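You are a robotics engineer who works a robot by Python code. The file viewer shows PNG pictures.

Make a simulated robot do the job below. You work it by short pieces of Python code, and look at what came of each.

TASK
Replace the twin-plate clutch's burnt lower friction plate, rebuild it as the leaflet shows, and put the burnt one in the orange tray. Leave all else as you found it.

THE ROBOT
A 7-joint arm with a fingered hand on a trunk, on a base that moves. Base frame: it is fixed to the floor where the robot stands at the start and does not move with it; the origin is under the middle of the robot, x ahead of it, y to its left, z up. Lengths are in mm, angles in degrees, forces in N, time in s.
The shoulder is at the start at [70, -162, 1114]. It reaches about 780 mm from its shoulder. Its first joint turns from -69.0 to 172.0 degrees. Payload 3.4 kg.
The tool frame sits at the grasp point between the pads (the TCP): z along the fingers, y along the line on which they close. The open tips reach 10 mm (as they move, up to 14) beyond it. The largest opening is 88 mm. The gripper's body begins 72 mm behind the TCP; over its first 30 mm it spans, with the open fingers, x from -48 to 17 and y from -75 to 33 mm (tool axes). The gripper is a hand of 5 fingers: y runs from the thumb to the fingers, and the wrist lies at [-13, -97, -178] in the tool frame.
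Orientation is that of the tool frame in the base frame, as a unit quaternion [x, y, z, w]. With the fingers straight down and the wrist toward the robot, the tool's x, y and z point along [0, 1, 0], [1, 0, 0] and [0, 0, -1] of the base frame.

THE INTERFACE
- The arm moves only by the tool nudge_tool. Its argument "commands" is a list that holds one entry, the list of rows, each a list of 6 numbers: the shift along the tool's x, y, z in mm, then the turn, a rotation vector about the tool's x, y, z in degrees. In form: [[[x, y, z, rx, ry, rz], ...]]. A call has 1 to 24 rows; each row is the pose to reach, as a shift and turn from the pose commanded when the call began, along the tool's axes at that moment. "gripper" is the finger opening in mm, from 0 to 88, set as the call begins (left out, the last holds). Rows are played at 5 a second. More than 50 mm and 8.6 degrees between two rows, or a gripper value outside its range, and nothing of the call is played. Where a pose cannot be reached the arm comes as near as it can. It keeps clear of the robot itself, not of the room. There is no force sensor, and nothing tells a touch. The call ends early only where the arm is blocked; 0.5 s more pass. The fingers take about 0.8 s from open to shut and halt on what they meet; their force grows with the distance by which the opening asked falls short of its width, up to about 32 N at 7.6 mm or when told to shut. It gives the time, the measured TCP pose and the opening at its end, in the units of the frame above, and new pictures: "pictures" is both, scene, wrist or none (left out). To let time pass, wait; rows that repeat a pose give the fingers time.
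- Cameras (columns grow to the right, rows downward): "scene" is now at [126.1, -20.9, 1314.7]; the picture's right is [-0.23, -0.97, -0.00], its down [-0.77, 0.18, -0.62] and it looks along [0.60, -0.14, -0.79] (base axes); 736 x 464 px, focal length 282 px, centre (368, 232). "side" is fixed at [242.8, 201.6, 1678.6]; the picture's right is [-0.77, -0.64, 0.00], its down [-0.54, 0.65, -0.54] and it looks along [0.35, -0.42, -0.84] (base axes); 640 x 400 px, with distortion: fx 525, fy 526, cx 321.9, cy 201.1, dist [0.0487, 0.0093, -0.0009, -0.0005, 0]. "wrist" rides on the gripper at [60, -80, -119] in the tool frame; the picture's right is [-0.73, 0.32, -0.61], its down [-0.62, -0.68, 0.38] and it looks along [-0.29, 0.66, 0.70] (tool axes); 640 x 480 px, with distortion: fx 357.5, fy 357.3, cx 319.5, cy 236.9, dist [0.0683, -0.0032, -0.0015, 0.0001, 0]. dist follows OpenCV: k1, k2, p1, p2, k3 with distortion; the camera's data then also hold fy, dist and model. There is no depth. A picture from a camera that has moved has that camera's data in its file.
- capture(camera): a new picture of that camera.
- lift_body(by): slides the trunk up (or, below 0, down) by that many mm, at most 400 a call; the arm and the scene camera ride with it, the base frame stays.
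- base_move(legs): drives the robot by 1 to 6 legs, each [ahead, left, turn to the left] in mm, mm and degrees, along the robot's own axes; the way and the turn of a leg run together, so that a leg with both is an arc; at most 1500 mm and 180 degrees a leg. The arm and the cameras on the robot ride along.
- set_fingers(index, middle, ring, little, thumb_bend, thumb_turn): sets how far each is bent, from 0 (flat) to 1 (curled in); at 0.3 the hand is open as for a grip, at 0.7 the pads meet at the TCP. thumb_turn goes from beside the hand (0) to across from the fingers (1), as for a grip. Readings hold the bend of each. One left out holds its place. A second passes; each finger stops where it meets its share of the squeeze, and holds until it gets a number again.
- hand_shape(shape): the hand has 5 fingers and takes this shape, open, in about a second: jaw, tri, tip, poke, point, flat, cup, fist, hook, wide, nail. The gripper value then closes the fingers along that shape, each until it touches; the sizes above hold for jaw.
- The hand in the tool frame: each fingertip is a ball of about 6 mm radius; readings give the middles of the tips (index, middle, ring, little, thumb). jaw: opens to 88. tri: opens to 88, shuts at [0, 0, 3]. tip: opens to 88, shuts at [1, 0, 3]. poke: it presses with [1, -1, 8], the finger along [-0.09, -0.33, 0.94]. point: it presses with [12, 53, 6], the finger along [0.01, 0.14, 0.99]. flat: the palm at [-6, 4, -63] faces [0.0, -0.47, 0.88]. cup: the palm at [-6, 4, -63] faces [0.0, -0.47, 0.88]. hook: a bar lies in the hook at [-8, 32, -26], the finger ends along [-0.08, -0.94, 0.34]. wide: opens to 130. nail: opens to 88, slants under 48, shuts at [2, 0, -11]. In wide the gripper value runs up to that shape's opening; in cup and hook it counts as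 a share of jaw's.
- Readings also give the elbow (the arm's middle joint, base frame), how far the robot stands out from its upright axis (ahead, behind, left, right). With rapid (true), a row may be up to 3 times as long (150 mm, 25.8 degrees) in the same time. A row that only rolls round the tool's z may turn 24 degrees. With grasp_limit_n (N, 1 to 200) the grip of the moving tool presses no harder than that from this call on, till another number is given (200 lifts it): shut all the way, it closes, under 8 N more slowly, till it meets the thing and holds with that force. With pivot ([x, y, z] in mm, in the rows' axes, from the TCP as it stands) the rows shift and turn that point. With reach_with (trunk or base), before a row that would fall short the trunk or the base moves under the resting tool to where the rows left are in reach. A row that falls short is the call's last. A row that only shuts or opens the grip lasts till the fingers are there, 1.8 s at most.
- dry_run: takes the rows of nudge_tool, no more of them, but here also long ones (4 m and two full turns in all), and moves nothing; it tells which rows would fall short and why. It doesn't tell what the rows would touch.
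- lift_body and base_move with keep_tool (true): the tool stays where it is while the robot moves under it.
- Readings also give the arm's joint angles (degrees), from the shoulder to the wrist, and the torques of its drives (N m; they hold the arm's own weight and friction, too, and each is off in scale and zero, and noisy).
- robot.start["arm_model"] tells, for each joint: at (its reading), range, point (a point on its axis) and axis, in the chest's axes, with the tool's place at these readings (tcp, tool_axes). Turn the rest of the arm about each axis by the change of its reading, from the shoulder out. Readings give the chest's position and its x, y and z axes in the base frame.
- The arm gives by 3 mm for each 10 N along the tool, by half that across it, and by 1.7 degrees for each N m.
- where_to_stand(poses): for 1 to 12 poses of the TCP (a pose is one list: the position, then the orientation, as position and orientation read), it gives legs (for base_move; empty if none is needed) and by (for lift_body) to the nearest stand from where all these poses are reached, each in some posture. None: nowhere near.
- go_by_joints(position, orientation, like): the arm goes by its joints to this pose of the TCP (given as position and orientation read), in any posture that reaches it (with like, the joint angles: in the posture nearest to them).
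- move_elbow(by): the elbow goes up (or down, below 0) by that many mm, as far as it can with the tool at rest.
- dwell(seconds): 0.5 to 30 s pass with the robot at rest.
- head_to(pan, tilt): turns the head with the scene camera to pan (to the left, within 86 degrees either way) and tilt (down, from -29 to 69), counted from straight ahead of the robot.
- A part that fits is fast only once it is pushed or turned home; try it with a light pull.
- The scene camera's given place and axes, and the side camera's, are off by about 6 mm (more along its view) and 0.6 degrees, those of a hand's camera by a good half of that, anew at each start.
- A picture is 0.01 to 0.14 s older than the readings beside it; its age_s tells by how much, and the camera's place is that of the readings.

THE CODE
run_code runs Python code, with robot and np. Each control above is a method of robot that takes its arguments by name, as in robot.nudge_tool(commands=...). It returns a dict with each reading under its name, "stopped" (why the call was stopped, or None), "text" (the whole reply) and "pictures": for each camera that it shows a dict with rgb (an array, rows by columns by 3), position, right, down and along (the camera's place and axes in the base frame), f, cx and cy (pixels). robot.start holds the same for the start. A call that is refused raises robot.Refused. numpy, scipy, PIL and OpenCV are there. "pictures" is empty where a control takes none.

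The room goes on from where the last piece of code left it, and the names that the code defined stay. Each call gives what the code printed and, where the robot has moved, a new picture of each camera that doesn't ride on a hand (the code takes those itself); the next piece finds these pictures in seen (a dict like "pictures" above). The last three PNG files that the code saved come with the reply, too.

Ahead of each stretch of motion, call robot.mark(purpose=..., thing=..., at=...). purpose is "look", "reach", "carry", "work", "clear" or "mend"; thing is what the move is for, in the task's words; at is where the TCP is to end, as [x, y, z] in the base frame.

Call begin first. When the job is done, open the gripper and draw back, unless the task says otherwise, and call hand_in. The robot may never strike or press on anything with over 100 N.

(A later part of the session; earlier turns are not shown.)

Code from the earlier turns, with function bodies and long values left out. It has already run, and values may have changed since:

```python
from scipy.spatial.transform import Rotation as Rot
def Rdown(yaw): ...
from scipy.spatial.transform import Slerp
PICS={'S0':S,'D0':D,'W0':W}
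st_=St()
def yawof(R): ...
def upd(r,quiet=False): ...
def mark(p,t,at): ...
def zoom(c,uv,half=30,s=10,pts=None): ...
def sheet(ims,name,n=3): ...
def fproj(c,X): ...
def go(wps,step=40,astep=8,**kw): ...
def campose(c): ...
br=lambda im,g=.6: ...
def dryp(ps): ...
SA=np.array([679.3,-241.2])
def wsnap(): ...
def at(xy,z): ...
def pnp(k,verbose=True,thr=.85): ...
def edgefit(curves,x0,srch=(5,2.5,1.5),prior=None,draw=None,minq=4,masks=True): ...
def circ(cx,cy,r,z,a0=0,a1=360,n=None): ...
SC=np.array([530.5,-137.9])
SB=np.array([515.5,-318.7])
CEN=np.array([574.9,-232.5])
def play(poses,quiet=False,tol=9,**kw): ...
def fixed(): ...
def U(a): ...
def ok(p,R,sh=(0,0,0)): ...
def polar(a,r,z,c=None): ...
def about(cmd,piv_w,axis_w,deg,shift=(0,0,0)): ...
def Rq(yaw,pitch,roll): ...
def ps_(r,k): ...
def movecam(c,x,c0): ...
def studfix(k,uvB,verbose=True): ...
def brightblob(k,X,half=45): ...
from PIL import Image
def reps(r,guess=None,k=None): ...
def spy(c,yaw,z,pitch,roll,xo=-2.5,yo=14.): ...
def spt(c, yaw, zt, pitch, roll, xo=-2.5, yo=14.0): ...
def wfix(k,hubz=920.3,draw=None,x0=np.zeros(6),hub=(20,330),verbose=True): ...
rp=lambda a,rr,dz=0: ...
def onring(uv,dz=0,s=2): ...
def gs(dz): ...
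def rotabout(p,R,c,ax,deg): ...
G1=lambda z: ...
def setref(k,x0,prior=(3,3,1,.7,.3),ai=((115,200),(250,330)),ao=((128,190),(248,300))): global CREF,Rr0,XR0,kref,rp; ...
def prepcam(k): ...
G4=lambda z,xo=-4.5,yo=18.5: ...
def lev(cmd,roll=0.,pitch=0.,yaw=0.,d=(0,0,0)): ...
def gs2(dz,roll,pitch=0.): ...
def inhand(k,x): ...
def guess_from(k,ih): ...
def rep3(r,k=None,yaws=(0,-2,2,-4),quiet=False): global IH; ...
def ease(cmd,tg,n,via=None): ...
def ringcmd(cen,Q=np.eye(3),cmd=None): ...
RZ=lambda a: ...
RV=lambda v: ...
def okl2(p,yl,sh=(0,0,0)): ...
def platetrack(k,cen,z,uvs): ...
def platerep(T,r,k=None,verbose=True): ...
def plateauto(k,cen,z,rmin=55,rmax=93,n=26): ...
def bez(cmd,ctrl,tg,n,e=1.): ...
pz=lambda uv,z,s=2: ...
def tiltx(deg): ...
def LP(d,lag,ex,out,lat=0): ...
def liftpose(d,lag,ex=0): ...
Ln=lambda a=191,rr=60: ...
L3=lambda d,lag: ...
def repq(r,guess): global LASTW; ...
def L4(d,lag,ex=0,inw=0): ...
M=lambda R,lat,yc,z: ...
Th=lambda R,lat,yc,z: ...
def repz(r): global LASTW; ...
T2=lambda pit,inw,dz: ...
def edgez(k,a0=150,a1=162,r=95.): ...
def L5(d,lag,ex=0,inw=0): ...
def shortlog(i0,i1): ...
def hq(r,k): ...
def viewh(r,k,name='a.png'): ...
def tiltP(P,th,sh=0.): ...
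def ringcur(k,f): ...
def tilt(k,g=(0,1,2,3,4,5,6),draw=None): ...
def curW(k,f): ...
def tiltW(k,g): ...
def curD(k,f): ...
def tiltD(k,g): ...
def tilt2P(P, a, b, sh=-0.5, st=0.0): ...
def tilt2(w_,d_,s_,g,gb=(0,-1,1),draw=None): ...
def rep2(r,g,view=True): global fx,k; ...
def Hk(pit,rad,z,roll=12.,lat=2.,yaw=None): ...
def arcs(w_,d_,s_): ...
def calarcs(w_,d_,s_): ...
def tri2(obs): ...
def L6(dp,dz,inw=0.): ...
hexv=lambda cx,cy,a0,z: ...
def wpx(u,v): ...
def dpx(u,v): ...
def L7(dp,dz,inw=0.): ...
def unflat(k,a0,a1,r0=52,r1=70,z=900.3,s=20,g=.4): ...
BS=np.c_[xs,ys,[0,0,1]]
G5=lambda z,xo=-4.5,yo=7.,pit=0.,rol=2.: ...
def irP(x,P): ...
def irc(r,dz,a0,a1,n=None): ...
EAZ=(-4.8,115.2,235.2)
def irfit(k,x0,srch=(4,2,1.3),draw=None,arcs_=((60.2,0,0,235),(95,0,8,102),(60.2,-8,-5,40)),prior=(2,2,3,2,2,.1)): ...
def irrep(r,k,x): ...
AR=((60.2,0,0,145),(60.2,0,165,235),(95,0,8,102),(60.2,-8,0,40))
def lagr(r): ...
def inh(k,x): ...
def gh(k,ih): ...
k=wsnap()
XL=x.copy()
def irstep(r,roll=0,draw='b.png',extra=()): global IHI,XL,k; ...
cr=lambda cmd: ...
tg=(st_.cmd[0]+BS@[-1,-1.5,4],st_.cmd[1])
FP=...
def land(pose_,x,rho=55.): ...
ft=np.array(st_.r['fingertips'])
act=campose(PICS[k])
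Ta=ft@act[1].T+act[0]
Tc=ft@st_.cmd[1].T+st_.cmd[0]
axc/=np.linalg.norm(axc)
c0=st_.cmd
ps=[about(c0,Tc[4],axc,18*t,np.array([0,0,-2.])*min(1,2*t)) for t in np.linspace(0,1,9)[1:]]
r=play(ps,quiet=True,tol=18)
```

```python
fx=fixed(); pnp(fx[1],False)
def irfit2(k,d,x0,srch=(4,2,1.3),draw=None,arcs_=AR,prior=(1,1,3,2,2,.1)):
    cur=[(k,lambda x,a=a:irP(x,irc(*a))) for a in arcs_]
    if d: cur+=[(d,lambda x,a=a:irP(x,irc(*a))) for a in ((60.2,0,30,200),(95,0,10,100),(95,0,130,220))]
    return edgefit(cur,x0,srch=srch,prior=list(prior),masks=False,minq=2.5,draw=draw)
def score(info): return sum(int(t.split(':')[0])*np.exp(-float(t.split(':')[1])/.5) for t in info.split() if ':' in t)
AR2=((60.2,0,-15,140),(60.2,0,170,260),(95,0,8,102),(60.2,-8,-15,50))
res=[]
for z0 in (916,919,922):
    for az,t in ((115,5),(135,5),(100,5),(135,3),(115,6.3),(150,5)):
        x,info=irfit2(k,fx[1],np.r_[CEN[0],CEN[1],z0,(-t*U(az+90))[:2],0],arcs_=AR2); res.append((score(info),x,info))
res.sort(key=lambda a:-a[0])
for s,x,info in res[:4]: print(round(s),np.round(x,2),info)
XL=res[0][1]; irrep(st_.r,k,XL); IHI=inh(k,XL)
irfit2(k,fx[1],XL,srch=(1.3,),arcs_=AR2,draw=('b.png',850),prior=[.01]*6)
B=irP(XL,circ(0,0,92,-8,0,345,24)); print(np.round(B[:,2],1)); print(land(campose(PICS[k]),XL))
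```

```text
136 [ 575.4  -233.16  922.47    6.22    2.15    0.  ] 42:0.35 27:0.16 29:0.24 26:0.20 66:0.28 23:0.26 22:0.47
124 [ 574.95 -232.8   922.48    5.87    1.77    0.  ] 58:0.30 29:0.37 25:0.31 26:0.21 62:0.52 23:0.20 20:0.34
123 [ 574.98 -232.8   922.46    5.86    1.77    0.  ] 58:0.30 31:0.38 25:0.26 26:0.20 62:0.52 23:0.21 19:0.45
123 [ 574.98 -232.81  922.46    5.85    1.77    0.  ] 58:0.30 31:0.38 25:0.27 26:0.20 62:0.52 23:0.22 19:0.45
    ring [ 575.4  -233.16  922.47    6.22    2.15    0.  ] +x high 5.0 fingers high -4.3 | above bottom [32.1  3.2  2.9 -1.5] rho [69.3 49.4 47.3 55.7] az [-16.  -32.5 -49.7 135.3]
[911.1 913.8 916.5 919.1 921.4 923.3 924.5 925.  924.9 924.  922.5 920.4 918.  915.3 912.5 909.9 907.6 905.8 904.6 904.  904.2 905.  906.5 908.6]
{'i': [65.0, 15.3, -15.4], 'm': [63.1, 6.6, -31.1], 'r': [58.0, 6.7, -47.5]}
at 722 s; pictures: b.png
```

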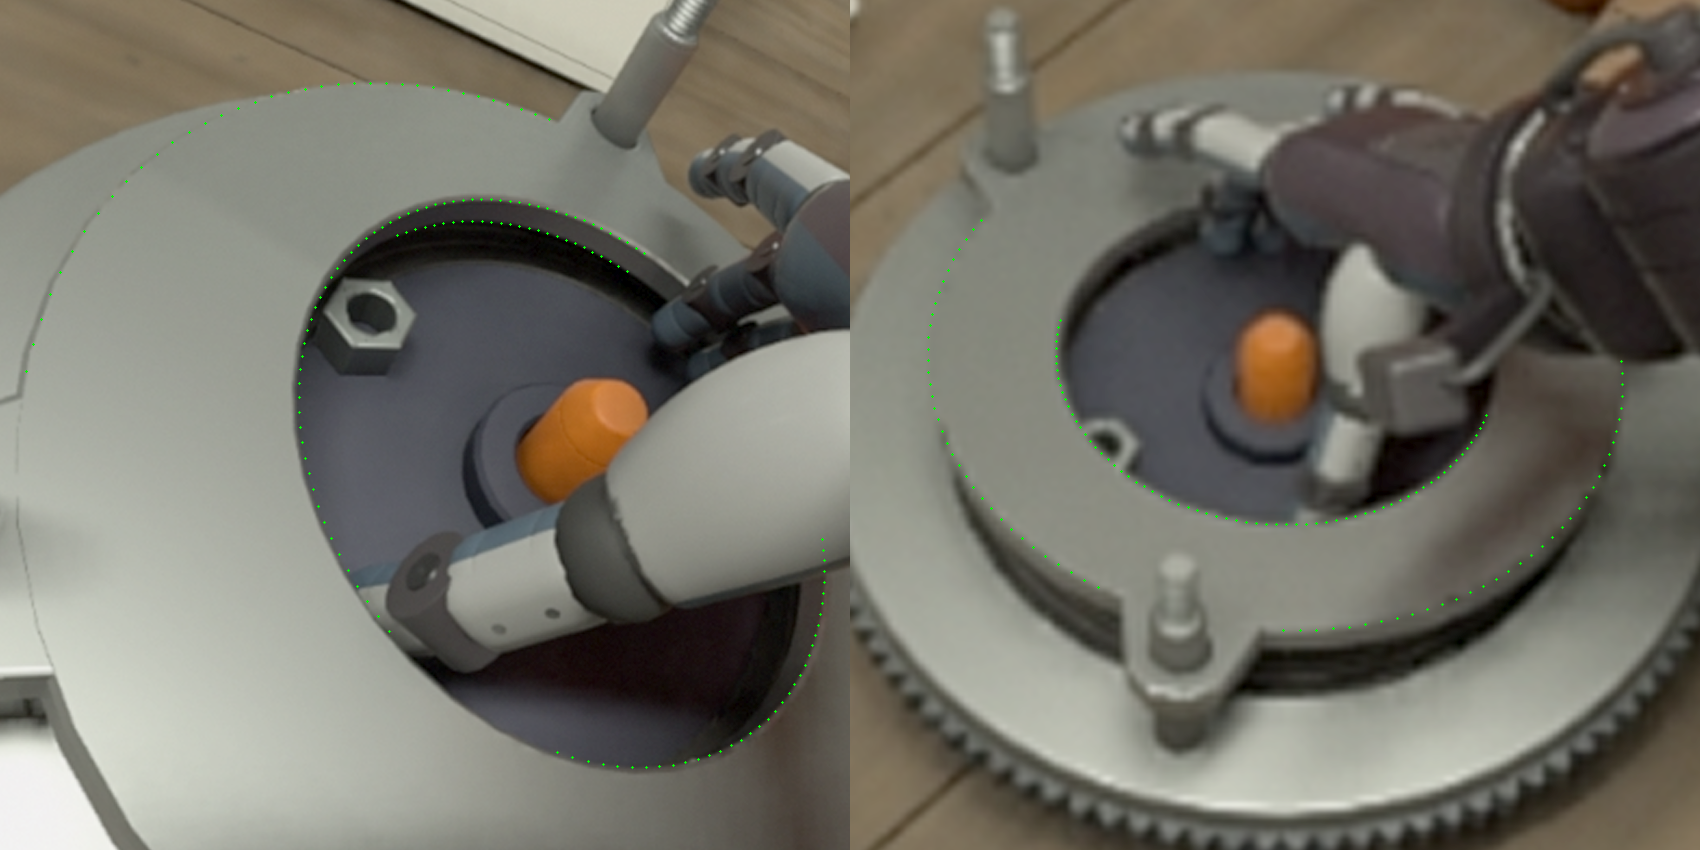

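```python
XL2=XL.copy(); XL2[2]-=.5; XL2[3:5]=[6.0,1.95]; XL2[:2]=[575.1,-232.9]
ft=np.array(st_.r['fingertips']); act=campose(PICS[k]); Ta=ft@act[1].T+act[0]; print(np.round(Ta,1))
TH=np.array([14,-42.5,3.])
def Pq(yaw,pit,rol): R=Rq(yaw,pit,rol); return (Ta[4]-R@TH,R)
e=Rot.from_matrix(Rdown(-22).T@act[1]).as_euler('ZXY',degrees=True); print('now (dyaw,pitch,roll)',e, yawof(act[1]))
ent=np.array([[6,59.5,-2.4],[-9.2,60.5,1.4],[-23.5,55.5,-1.3],[-45,63,-31]])
for yaw in (-34,):
  for pit in (6,7,8,9):
    for rol in (3,6,9):
        a=Pq(yaw,pit,rol); W=ent@a[1].T+a[0]; L=(W-XL2[:3])@RV([XL2[3],XL2[4],0])
        print(yaw,pit,rol,land(a,XL2),'entry z',np.round(W[:,2],1),'rho',np.round(np.hypot(L[:,0],L[:,1]),1),'little above top %.0f'%L[3,2])
```

```text
[[ 642.8 -254.6  941.8]
 [ 616.8 -258.9  913.3]
 [ 605.7 -268.4  912.3]
 [ 606.5 -300.2  938.7]
 [ 535.6 -193.3  918.8]]
now (dyaw,pitch,roll) [-1.72 -2.25 13.35] -20.284389342629556
-34 6 3 {'i': [66.7, 8.2, -30.8], 'm': [65.4, 1.2, -47.7], 'r': [59.5, 4.0, -64.3]} entry z [913.1 908.4 910.9 938.5] rho [47.7 50.3 51.5 70.7] little above top 24
-34 6 6 {'i': [66.7, 7.9, -31.4], 'm': [65.4, 0.0, -47.9], 'r': [59.3, 2.0, -64.6]} entry z [912.7 907.2 908.9 935.3] rho [47.7 50.3 51.5 71.9] little above top 21
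-34 6 9 {'i': [66.7, 7.5, -31.9], 'm': [65.4, -1.2, -48.0], 'r': [59.3, 0.0, -64.8]} entry z [912.2 906.  907.  932. ] rho [47.6 50.3 51.6 73. ] little above top 18
-34 7 3 {'i': [66.6, 6.2, -30.9], 'm': [65.4, -0.7, -47.8], 'r': [59.4, 2.2, -64.4]} entry z [911.3 906.6 909.2 936.6] rho [47.7 50.3 51.5 71.2] little above top 23
-34 7 6 {'i': [66.6, 5.9, -31.5], 'm': [65.4, -1.9, -48.0], 'r': [59.3, 0.2, -64.8]} entry z [910.9 905.4 907.2 933.4] rho [47.7 50.3 51.6 72.3] little above top 19
-34 7 9 {'i': [66.6, 5.5, -32.0], 'm': [65.4, -3.1, -48.1], 'r': [59.3, -1.8, -65.0]} entry z [910.4 904.2 905.3 930.1] rho [47.7 50.2 51.6 73.3] little above top 16
-34 8 3 {'i': [66.5, 4.2, -31.1], 'm': [65.4, -2.5, -48.0], 'r': [59.3, 0.5, -64.6]} entry z [909.5 904.9 907.5 934.7] rho [47.7 50.2 51.5 71.6] little above top 21
-34 8 6 {'i': [66.5, 3.9, -31.6], 'm': [65.4, -3.7, -48.2], 'r': [59.3, -1.5, -64.9]} entry z [909.1 903.6 905.5 931.5] rho [47.7 50.2 51.6 72.7] little above top 18
-34 8 9 {'i': [66.6, 3.5, -32.2], 'm': [65.4, -4.9, -48.3], 'r': [59.3, -3.5, -65.1]} entry z [908.7 902.4 903.6 928.2] rho [47.7 50.1 51.5 73.7] little above top 14
-34 9 3 {'i': [66.4, 2.3, -31.2], 'm': [65.4, -4.4, -48.1], 'r': [59.3, -1.3, -64.7]} entry z [907.8 903.1 905.8 932.8] rho [47.7 50.2 51.6 72. ] little above top 19
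-34 9 6 {'i': [66.5, 1.9, -31.8], 'm': [65.5, -5.6, -48.3], 'r': [59.3, -3.3, -65.0]} entry z [907.3 901.9 903.8 929.6] rho [47.7 50.1 51.5 73. ] little above top 16
-34 9 9 {'i': [66.5, 1.6, -32.3], 'm': [65.5, -6.8, -48.4], 'r': [59.3, -5.3, -65.3]} entry z [906.9 900.7 901.9 926.4] rho [47.6 50.  51.5 74. ] little above top 13
at 722 s; pictures: none, as the robot has not moved
```

```python
r=upd(robot.set_fingers(index=.21,middle=.215,ring=.255),True)
ft=np.array(r['fingertips']); print(ft[[0,1,2,4]].tolist(),lagr(r))
c0=st_.cmd; a0=campose(PICS[k]); a1=Pq(-31,7.8,6.3); print(land(a1,XL2))
lagv=c0[0]-a0[0]; dR=c0[1]@a0[1].T
sl=Slerp([0,1],Rot.from_matrix([a0[1],a1[1]])); th0=a0[1].T@(Ta[4]-a0[0]); ps=[]
for t in np.linspace(0,1,11)[1:]:
    s=t*t*(3-2*t); R=sl(s).as_matrix(); p=Ta[4]-R@(th0*(1-s)+TH*s); ps.append((p+RZ(-11*s)@lagv,dR@R))
print(dryp(ps)[:40],np.round(lagv,1))
r=play(ps,quiet=True,tol=18)
YS=-31.; xs=U(YS+90); ys=U(YS); BS=np.c_[xs,ys,[0,0,1]]
def irstep(r,draw='b.png',extra=(),side=True,arcs_=None):
    global k,XL,IHI,fx
    k=wsnap(); pnp(k); ps_(r,k); print('    lag by readings',*lagr(r)); best=None; A=arcs_ or AR2
    d=None
    if side: fx=fixed(); pnp(fx[1],False); d=fx[1]
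    g0=gh(k,IHI); g0[5]=0
    for g in [g0,XL,(g0+XL)/2]+[b+np.r_[0,0,e[0],(e[1]*ys-e[2]*xs)[:2],0] for b in (g0,) for e in ((0,1.5,0),(0,-1.5,0),(-2,2,0),(0,0,1.5),(0,0,-1.5))+tuple(extra)]+[XL-[0,0,3,0,0,0]]:
        x,info=irfit2(k,d,g,arcs_=A,prior=(1.5,1.5,3,2,2,.1)); sc=score(info)
        if best is None or sc>best[0]: best=(sc,x,info)
    x=best[1]; print('   ',round(best[0]),best[2]); irrep(r,k,x); IHI=inh(k,x); XL=x.copy(); print('    centre in tool',np.round(IHI[0],1),'normal in tool',np.round(np.degrees(IHI[1][:2,2]),1))
    irfit2(k,d,x,srch=(1.3,),arcs_=A,draw=(draw,850 if side else 1100),prior=[.01]*6)
irstep(r); print(land(campose(PICS[k]),XL))
```

```text
[[6.6, 61.1, -3.2], [-9.2, 63.2, 0.4], [-24.1, 55.7, -2.5], [27.0, -38.4, 0.9]] (array([ 3.6, -3. ,  6.6]), array([-0.09, -0.57,  0.1 ]))
{'i': [65.8, 3.1, -25.7], 'm': [65.4, -3.8, -42.2], 'r': [60.1, -1.4, -58.7]}
every row is in reach
fingertips at the  [-4.6  4.3  5.7]
W379 n 28 med 0.33 sg [0.37 0.38 0.6 ] tcp [ 562.3  -228.49  915.22] -cmd [ 1.46 -6.38 -4.95] rot [-1.54 -1.1   0.7 ]
W379 lag [ 3.8 -3.6  5. ] F [ 8.3 -4.9  4.6] | i,m,r,t x [  4.5 -15.  -26.   21.6] y [ 48.4  49.1  42.9 -51.1] z [911.9 905.6 906.9 920. ] t 726.1
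    tips [[6.6, 61.1, -3.2], [-13.4, 62.1, 1.0], [-24.3, 55.7, -0.7], [24.7, -38.4, 2.3]] [0.22, 0.21, 0.25, 0.01, 0.33, 0.76]
    lag by readings [ 3.6 -4.   6. ] [-1.68 -0.73  0.75]
    141 57:0.32 26:0.13 18:0.43 25:0.23 65:0.24 22:0.20 27:0.40
    ring [ 574.58 -232.95  923.61    5.49    2.54    0.  ] +x high 3.4 fingers high -5.0 | above bottom [ 0.3 -4.8 -3.4 -1.3] rho [49.2 52.6 51.4 55. ] az [-26.3 -48.4 -62.4 126.2]
    centre in tool [ 3.3 11.8 -9.5] normal in tool [ 2.4 -1.8]
{'i': [66.7, 4.6, -26.5], 'm': [65.8, -3.2, -42.9], 'r': [60.0, -1.1, -59.7]}
at 726 s; pictures: scene, side, b.png
```

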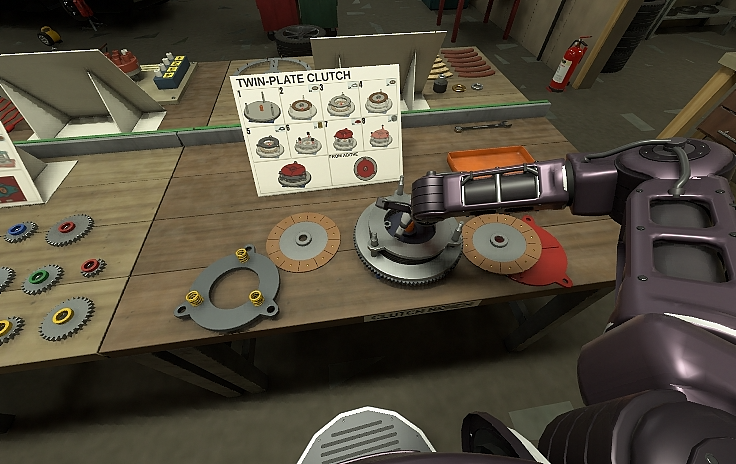

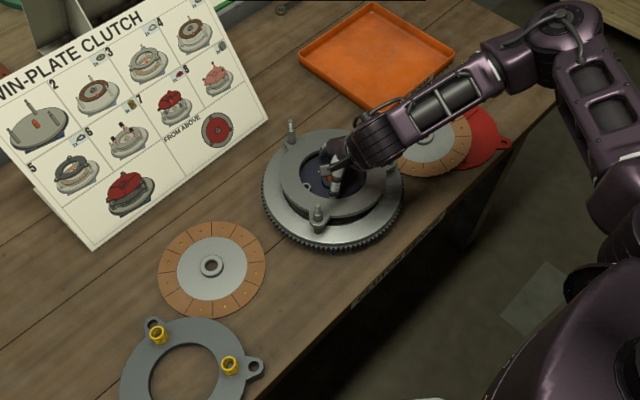

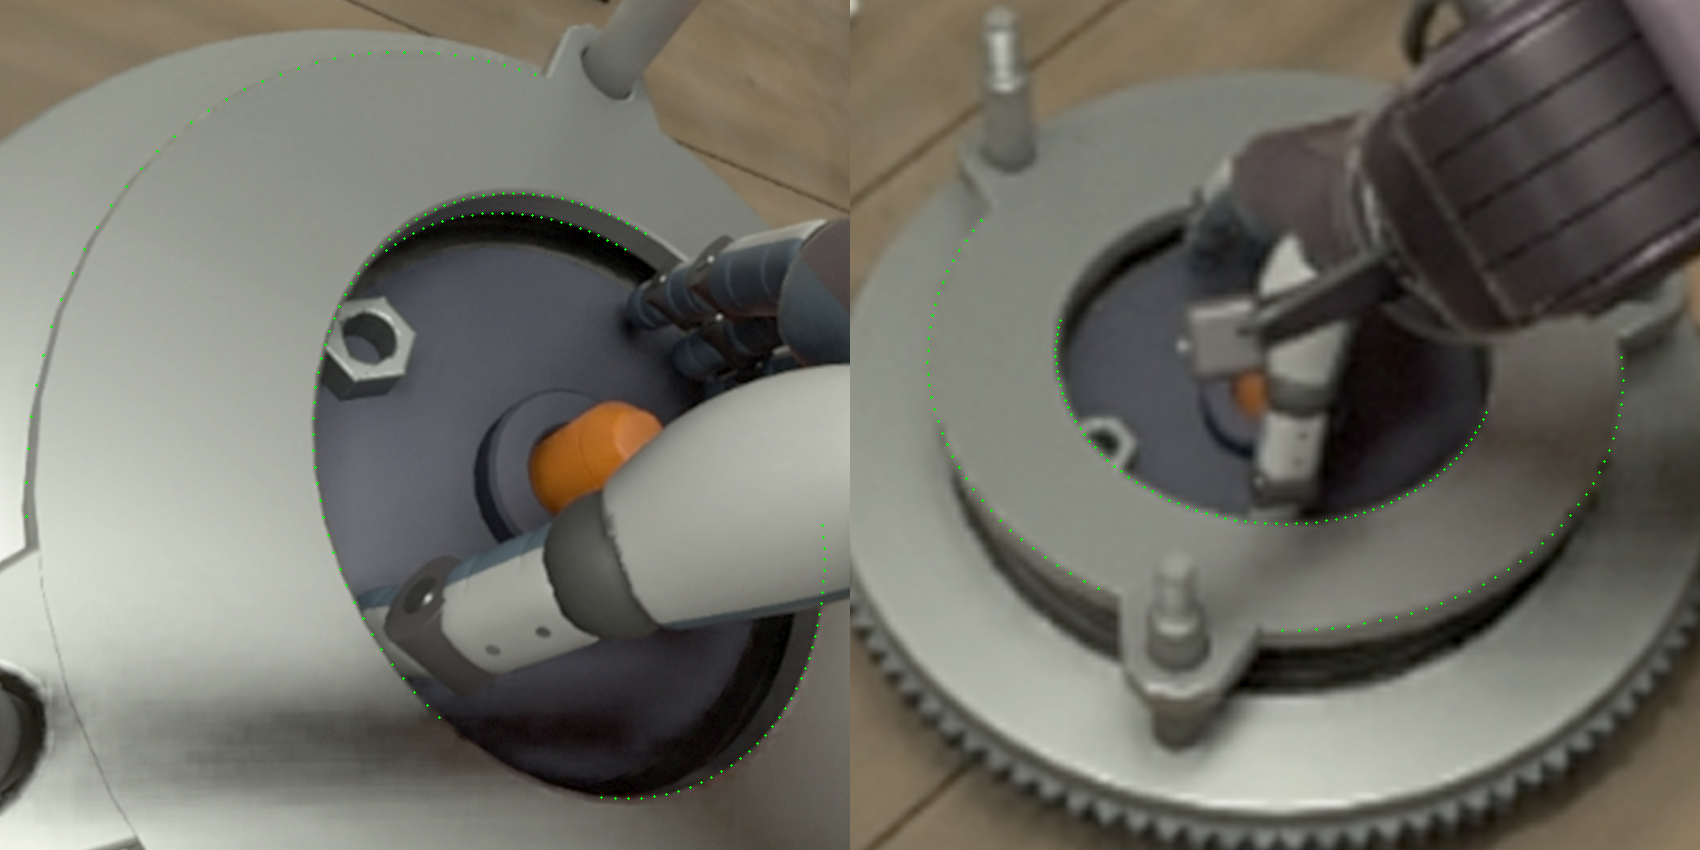

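```python
r=upd(robot.set_fingers(middle=0.,ring=0.),True); irstep(r); print(land(campose(PICS[k]),XL))
```

```text
W380 n 19 med 0.53 sg [0.39 0.42 0.62] tcp [ 559.3  -224.58  914.29] -cmd [-1.55 -2.47 -5.89] rot [ 0.11  0.42 -0.44]
W380 lag [2.  1.  5.9] F [4.9 1.4 6. ] | i,m,r,t x [  5.1 -13.8 -26.4  22.6] y [ 43.9  52.6  47.4 -50.7] z [908.7 903.8 906.5 918.9] t 727.2
    tips [[6.6, 61.1, -3.2], [-12.6, 70.6, -1.9], [-24.9, 65.1, -5.2], [23.1, -33.9, 3.3]] [0.22, 0.16, 0.17, 0.01, 0.33, 0.84]
    lag by readings [3.1 0.6 6. ] [ 0.51 -0.14 -0.4 ]
    131 57:0.29 26:0.17 14:0.34 24:0.12 65:0.46 24:0.24 25:0.30
    ring [ 575.09 -232.85  922.69    5.54    2.38    0.  ] +x high 3.5 fingers high -4.9 | above bottom [-2.5 -5.5 -2.5 -1.5] rho [44.5 55.4 55.2 55.4] az [-25.6 -46.7 -60.7 125.6]
    centre in tool [  2.4  16.3 -10.9] normal in tool [ 3. -4.]
{'i': [71.2, 4.8, -26.7], 'm': [70.9, -4.2, -43.1], 'r': [65.2, -1.2, -59.9]}
at 727 s; pictures: scene, side, b.png
```

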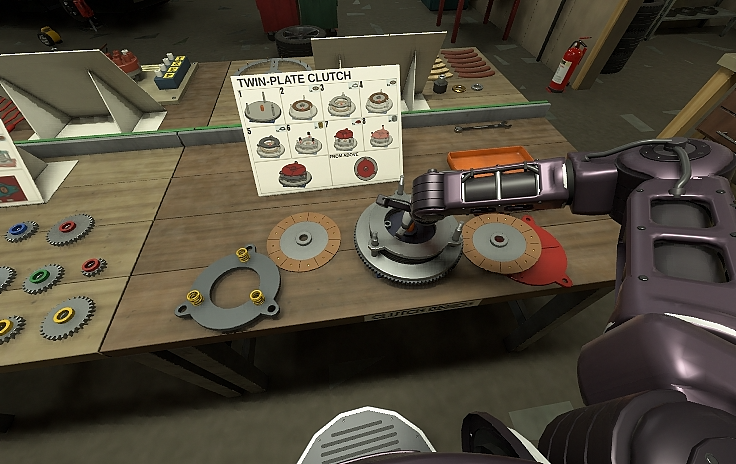

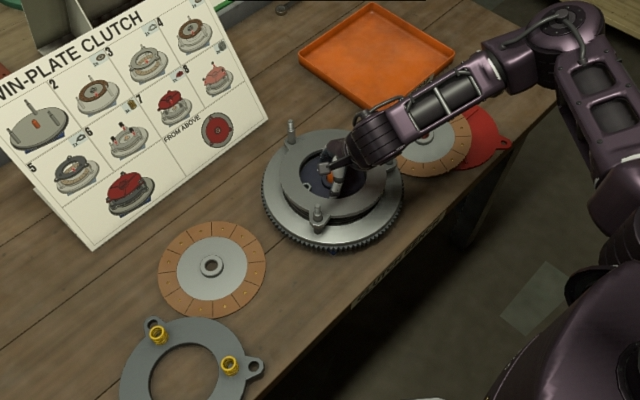

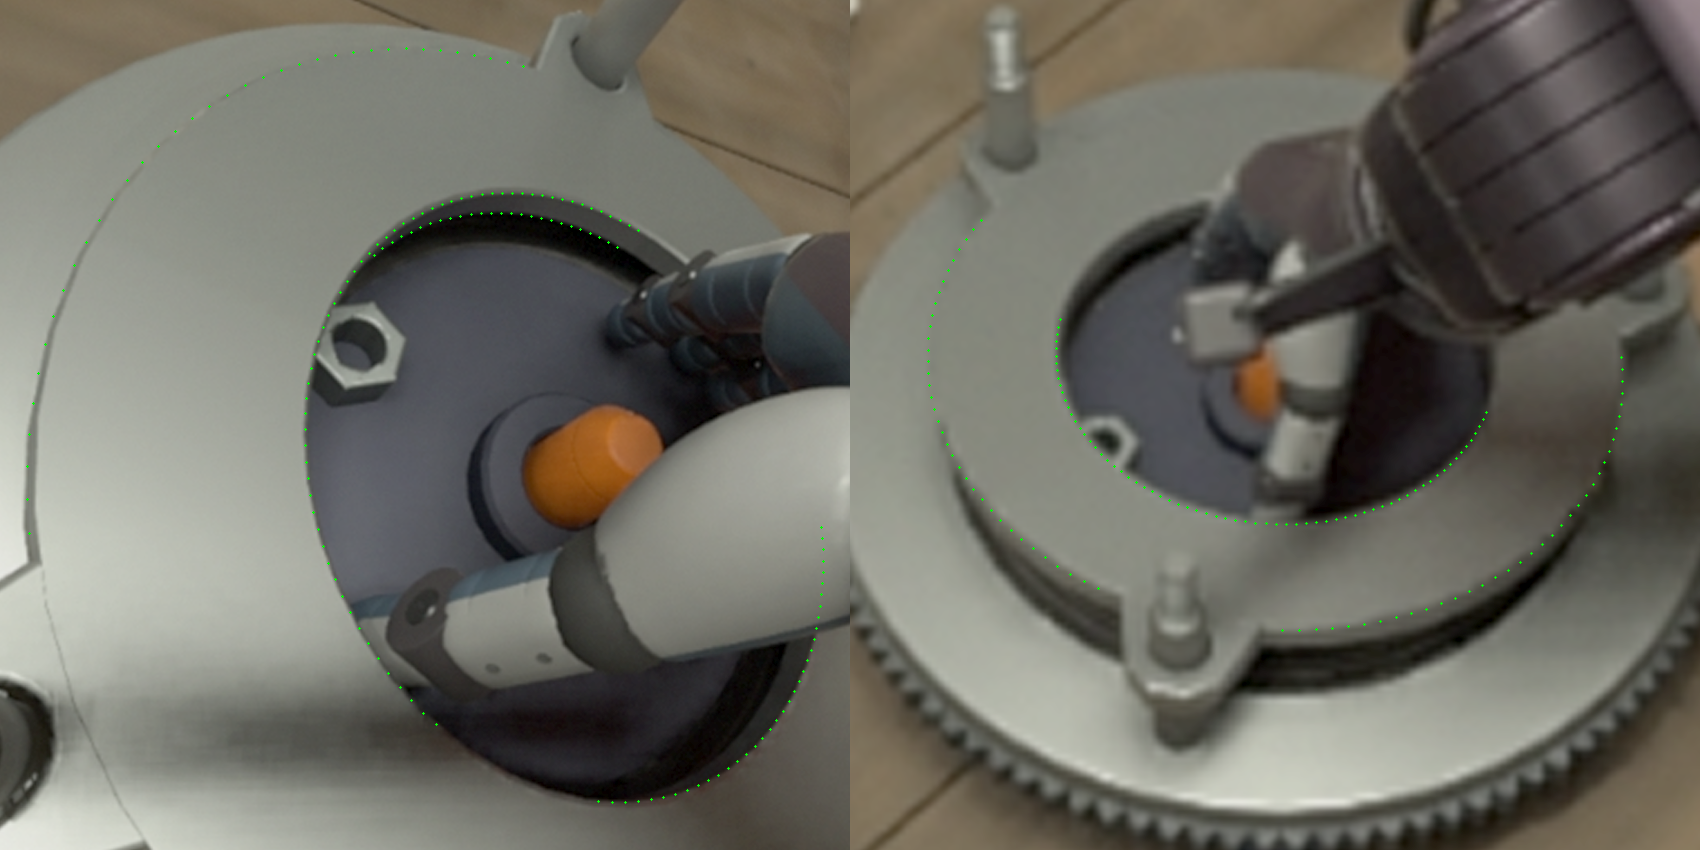

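```python
r=upd(robot.set_fingers(index=.05),True); ft=np.array(r['fingertips']); print(ft[[0,1,2,4]].tolist(),lagr(r))
Tc=ft@st_.cmd[1].T+st_.cmd[0]; rv=np.array([-5.5,-2.8,0]); an=np.linalg.norm(rv)
tg=about(st_.cmd,Tc[4],rv/an,an*.85,BS@[-2.,0,2.5])
mark('carry','intermediate ring',at(tg[0],1000))
r=go([tg],step=2.,astep=1.,quiet=True,tol=18); irstep(r,extra=((-3,1,-2),(-3,1.5,-3)))
```

```text
[[7.6, 70.9, -10.3], [-13.4, 72.3, -2.7], [-25.9, 67.7, -6.0], [20.7, -32.0, 2.9]] (array([2.9, 2.6, 5.7]), array([ 1.58,  0.32, -0.57]))
W381 n 27 med 0.39 sg [0.38 0.4  0.63] tcp [ 558.33 -223.5   920.35] -cmd [-1.59  0.53 -5.81] rot [ 0.66  0.92 -0.66]
W381 lag [-0.6  2.6  5.8] F [-1.7  0.8 11.2] | i,m,r,t x [  6.6 -12.1 -26.2  21.6] y [ 53.7  53.7  49.8 -50.6] z [925.5 916.5 919.  921.6] t 729.5
    tips [[8.7, 71.4, -11.0], [-10.5, 72.5, -3.4], [-24.6, 68.5, -6.5], [21.5, -32.3, 3.2]] [0.09, 0.13, 0.14, 0.01, 0.34, 0.89]
    lag by readings [2.1 1.1 6.9] [ 1.23  0.13 -0.68]
    142 36:0.39 26:0.15 32:0.30 24:0.43 66:0.21 36:0.34 28:0.25
    ring [ 574.64 -233.78  930.55    3.03   -3.16    0.  ] +x high 4.2 fingers high 1.1 | above bottom [ 1.4 -6.2 -2.6 -1.6] rho [53.3 54.1 55.4 55.9] az [-23.4 -44.1 -59.2 126.1]
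    centre in tool [  0.6  18.3 -11.9] normal in tool [-0.3 -6.2]
at 730 s; pictures: scene, side, b.png
```

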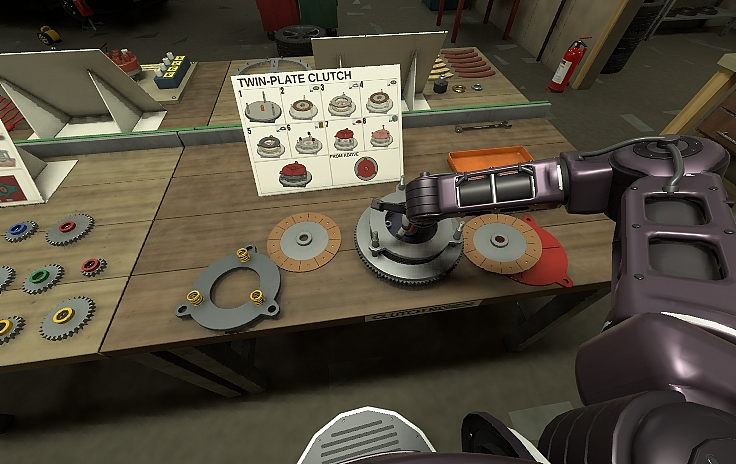

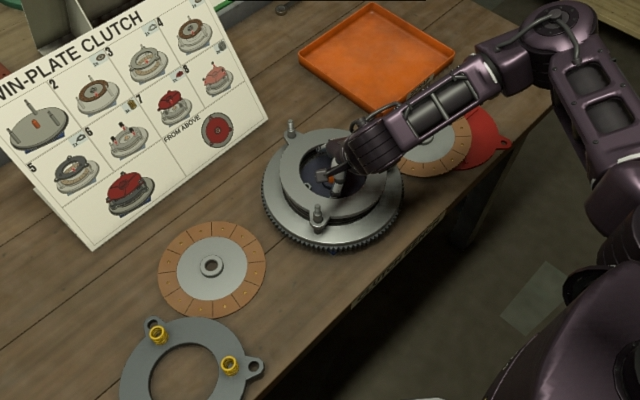

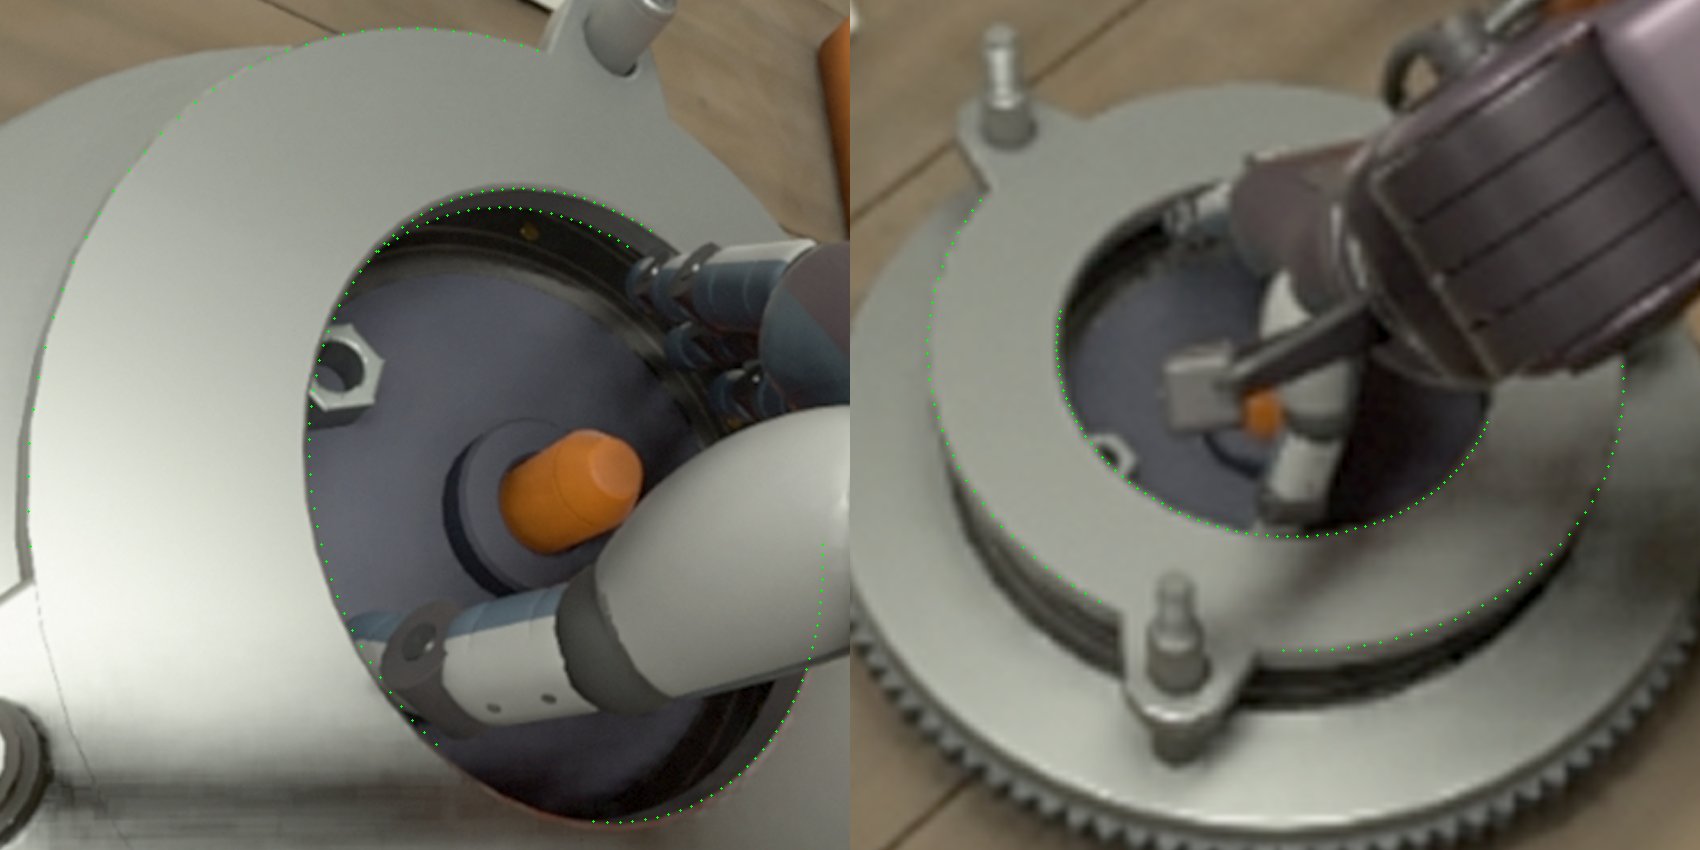

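```python
def levring(rv,d=(0,0,0),cmd=None):
    cmd=cmd or st_.cmd; c_=cmd[0]+cmd[1]@(IHI[0]+[0,0,8]); rv=np.r_[rv,0][:3]; an=np.linalg.norm(rv)
    return about(cmd,c_,rv/(an+1e-9),an,BS@np.array(d,float))
tg=levring([-3.4,3.1,0],(0,0,1))
r=go([tg],step=2.,astep=1.2,quiet=True,tol=18); irstep(r,extra=((0,3,0),(0,4.5,0)))
```

```text
W382 n 25 med 0.29 sg [0.4  0.43 0.61] tcp [ 558.98 -224.18  921.72] -cmd [-0.8  -0.01 -5.77] rot [ 0.5   0.7  -0.53]
W382 lag [-0.5  1.6  5.8] F [2.7 4.7 8.9] | i,m,r,t x [  7.  -12.  -27.4  21.3] y [ 54.6  56.1  49.3 -49.7] z [925.4 918.3 920.2 921.6] t 730.7
    tips [[8.7, 71.4, -11.0], [-10.2, 73.9, -3.9], [-25.7, 67.2, -5.0], [21.5, -32.3, 3.2]] [0.08, 0.13, 0.14, 0.01, 0.34, 0.89]
    lag by readings [-0.7  1.6  6.6] [ 0.86 -0.05 -0.53]
    144 57:0.27 24:0.18 20:0.28 23:0.38 65:0.19 36:0.31 23:0.52
    ring [ 574.98 -233.55  931.82    1.1    -3.94   -0.  ] +x high 3.0 fingers high 2.8 | above bottom [-1.4 -7.6 -4.6 -0.8] rho [53.8 55.9 55.2 55.4] az [-23.4 -43.7 -61.  126.4]
    centre in tool [  0.4  17.4 -11.9] normal in tool [-3.6 -8.5]
at 731 s; pictures: scene, side, b.png
```

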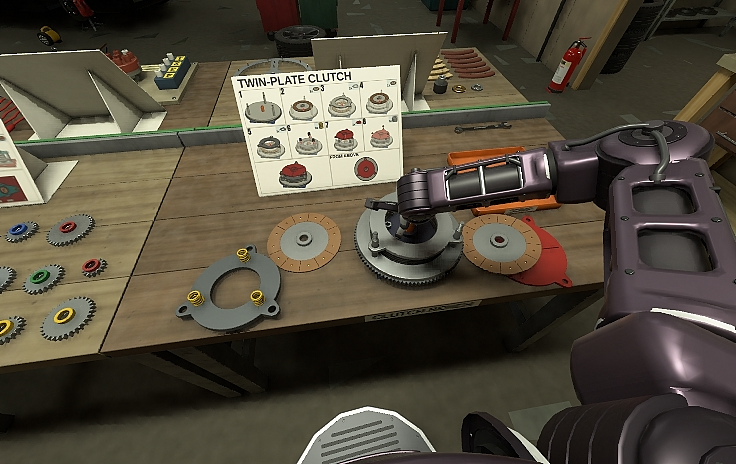

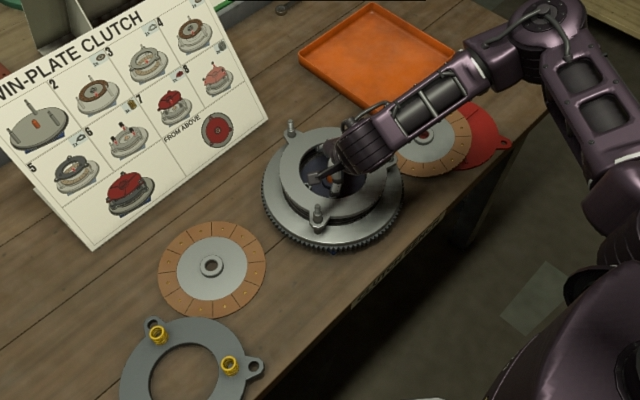

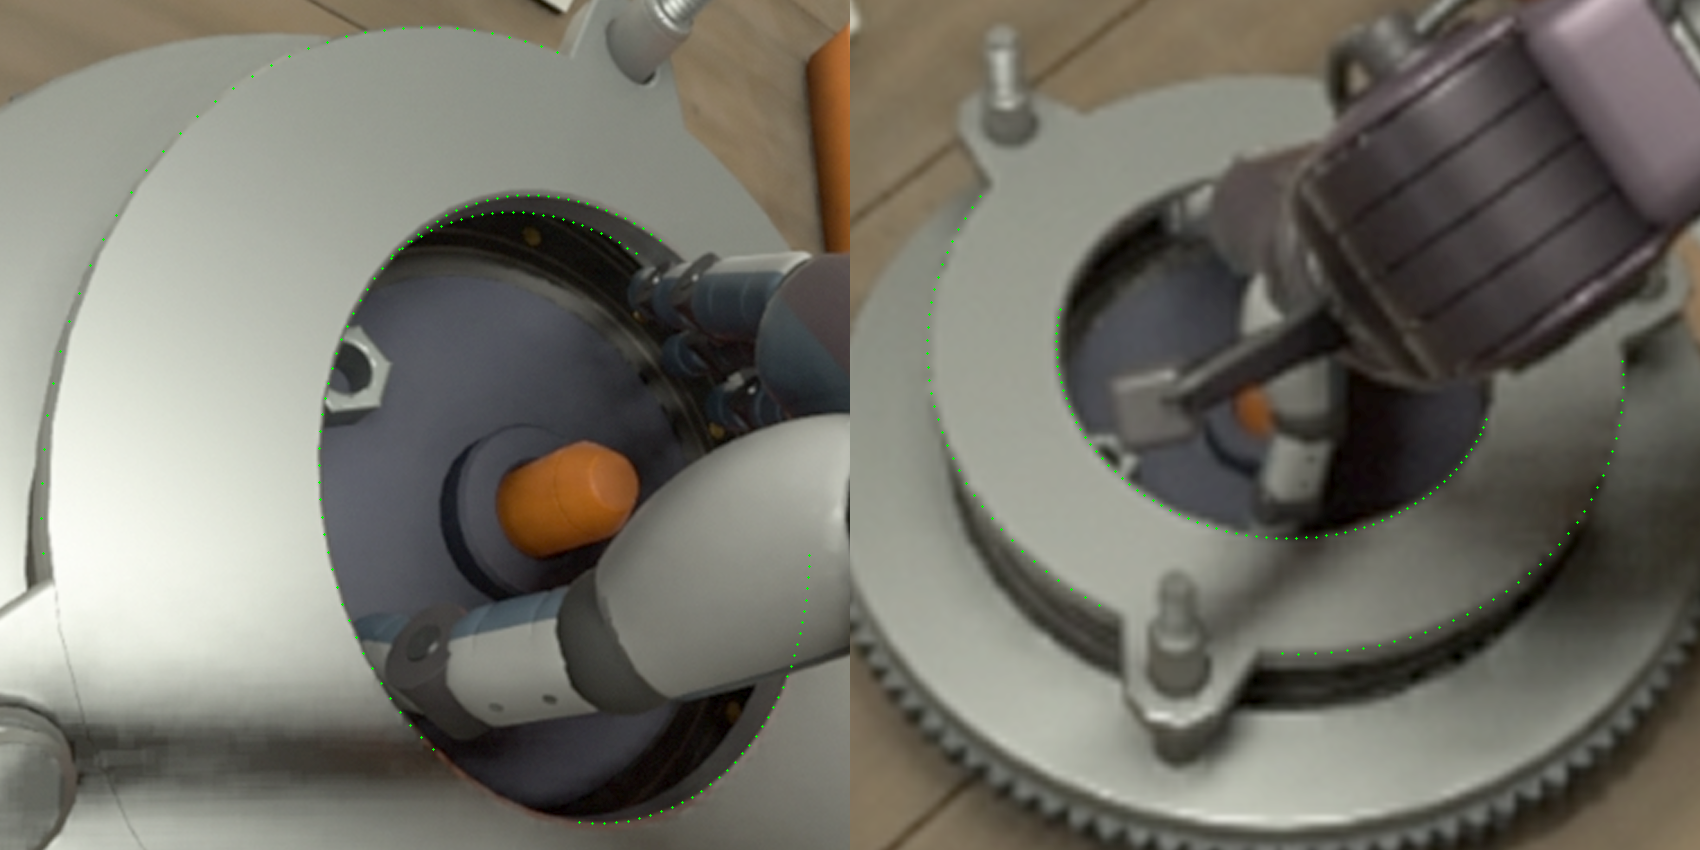

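```python
tg=levring([-1.4,4.0,0],(-.3,-.8,3))
r=go([tg],step=2.,astep=1.2,quiet=True,tol=18); irstep(r,extra=((0,3,0),(0,2,2)))
```

```text
W383 n 21 med 0.41 sg [0.41 0.43 0.61] tcp [ 558.74 -224.42  925.39] -cmd [-0.07 -0.35 -5.97] rot [ 0.5   0.54 -0.57]
W383 lag [-0.6  0.8  6. ] F [ 0.3  2.5 12.2] | i,m,r,t x [  7.  -13.  -27.9  21. ] y [ 56.3  56.3  49.1 -49.9] z [926.6 919.7 922.3 925.5] t 731.8
    tips [[8.9, 72.9, -12.5], [-10.6, 74.3, -4.4], [-25.7, 67.2, -5.0], [21.5, -32.3, 3.2]] [0.08, 0.12, 0.14, 0.01, 0.34, 0.89]
    lag by readings [-0.2  1.   6. ] [ 0.82  0.1  -0.68]
    138 57:0.29 26:0.12 19:0.36 21:0.40 62:0.29 34:0.23 19:0.30
    ring [ 575.08 -233.8   934.92    1.75   -2.93    0.  ] +x high 3.0 fingers high 1.6 | above bottom [-2.3 -8.1 -4.5 -1.1] rho [55.4 56.3 55.2 55.5] az [-23.6 -44.5 -61.4 126.6]
    centre in tool [ -0.   17.3 -12.2] normal in tool [-6.8 -9.8]
at 732 s; pictures: scene, side, b.png
```

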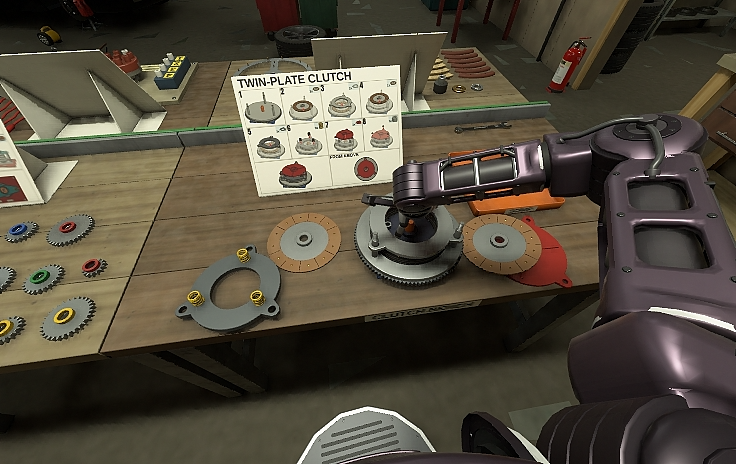

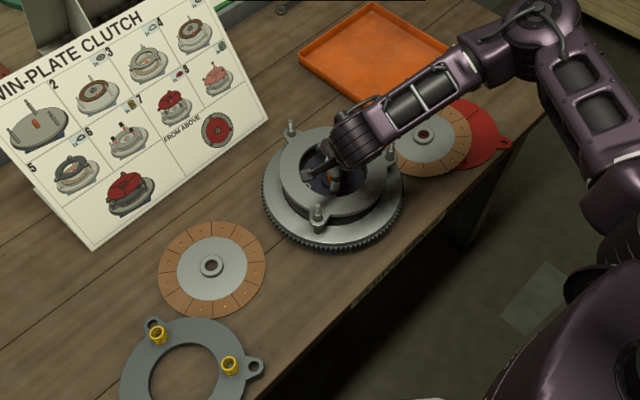

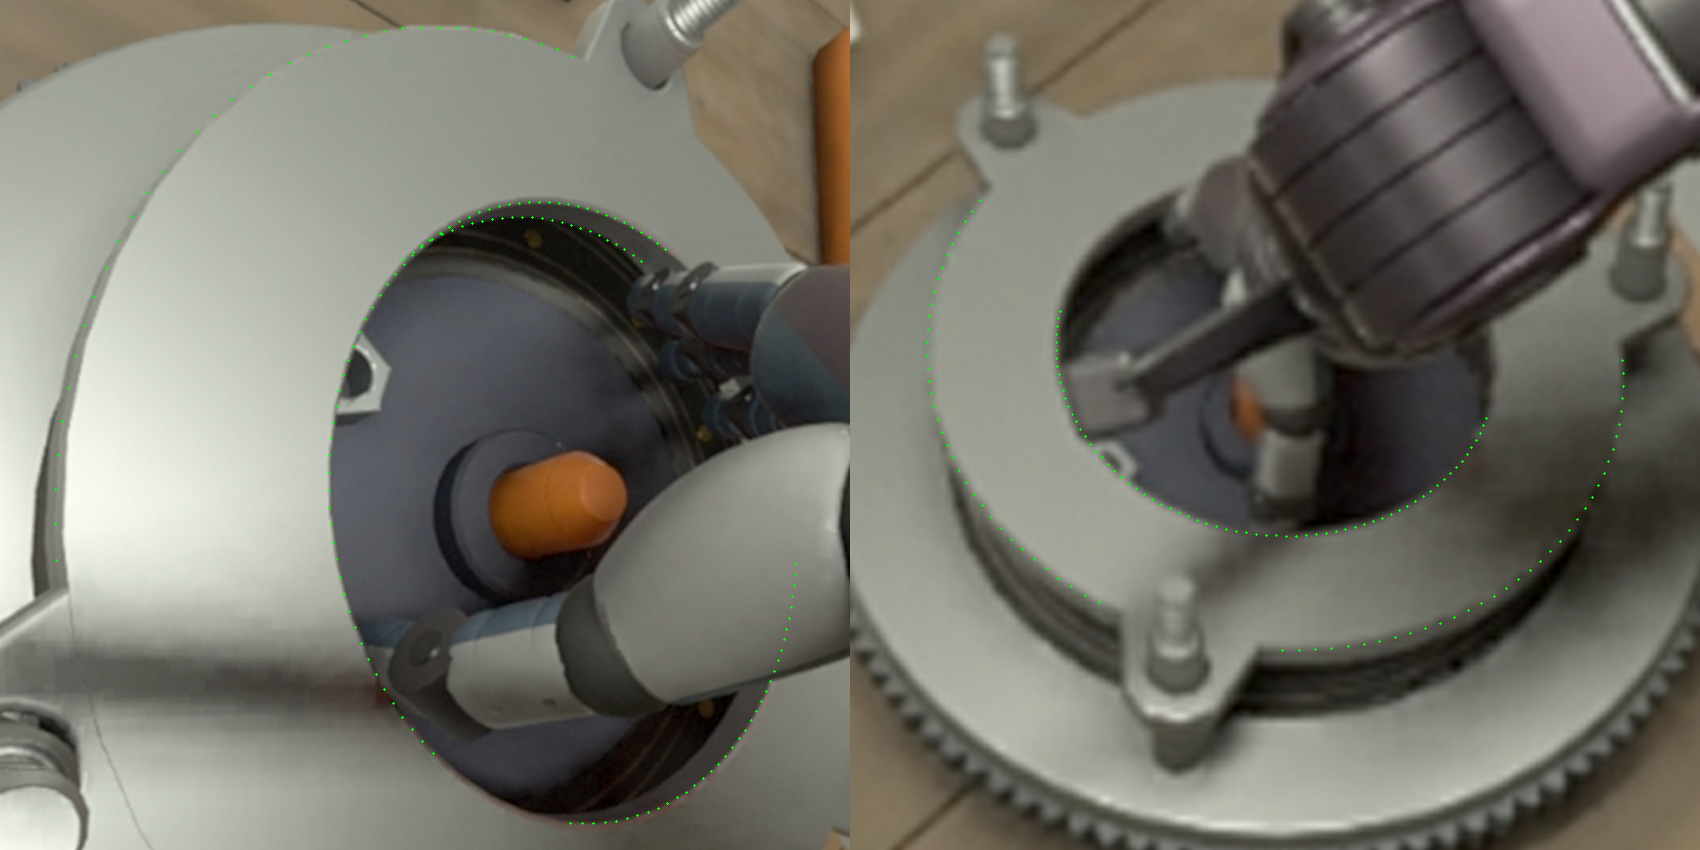

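```python
def earview(name='a.png'):
    c=PICS[k]; d=PICS[fx[1]]; s_=PICS[fx[0]]
    E=[irP(XL,polar(a,105,0)[None]-at(CEN,0))[0] for a in EAZ]; print(np.round(E,1))
    S3=[SA,SC,SB]; t=[]
    for cam,i,h,zf in ((c,0,35,8),(c,1,70,4),(d,0,14,20),(d,1,14,20),(d,2,14,20),(s_,2,14,20)):
        P=circ(S3[i][0],S3[i][1],8,E[i][2],0,345,24); u=fproj(cam,at(S3[i],E[i][2])[None])[0]; u=np.clip(u,h,np.array(cam['rgb'].shape[1::-1])-h)
        t.append(br(zoom(cam,u,h,zf,pts=fproj(cam,P)),.8))
    sheet(t,name,3)
earview()
Image.fromarray(br(PICS[k]['rgb'],.8)).resize((1280,960),Image.LANCZOS).save('b.png')
```

```text
[[ 679.6 -242.8  940. ]
 [ 530.4 -138.9  935.5]
 [ 515.3 -320.   929.2]]
at 732 s; pictures: a.png, b.png
```

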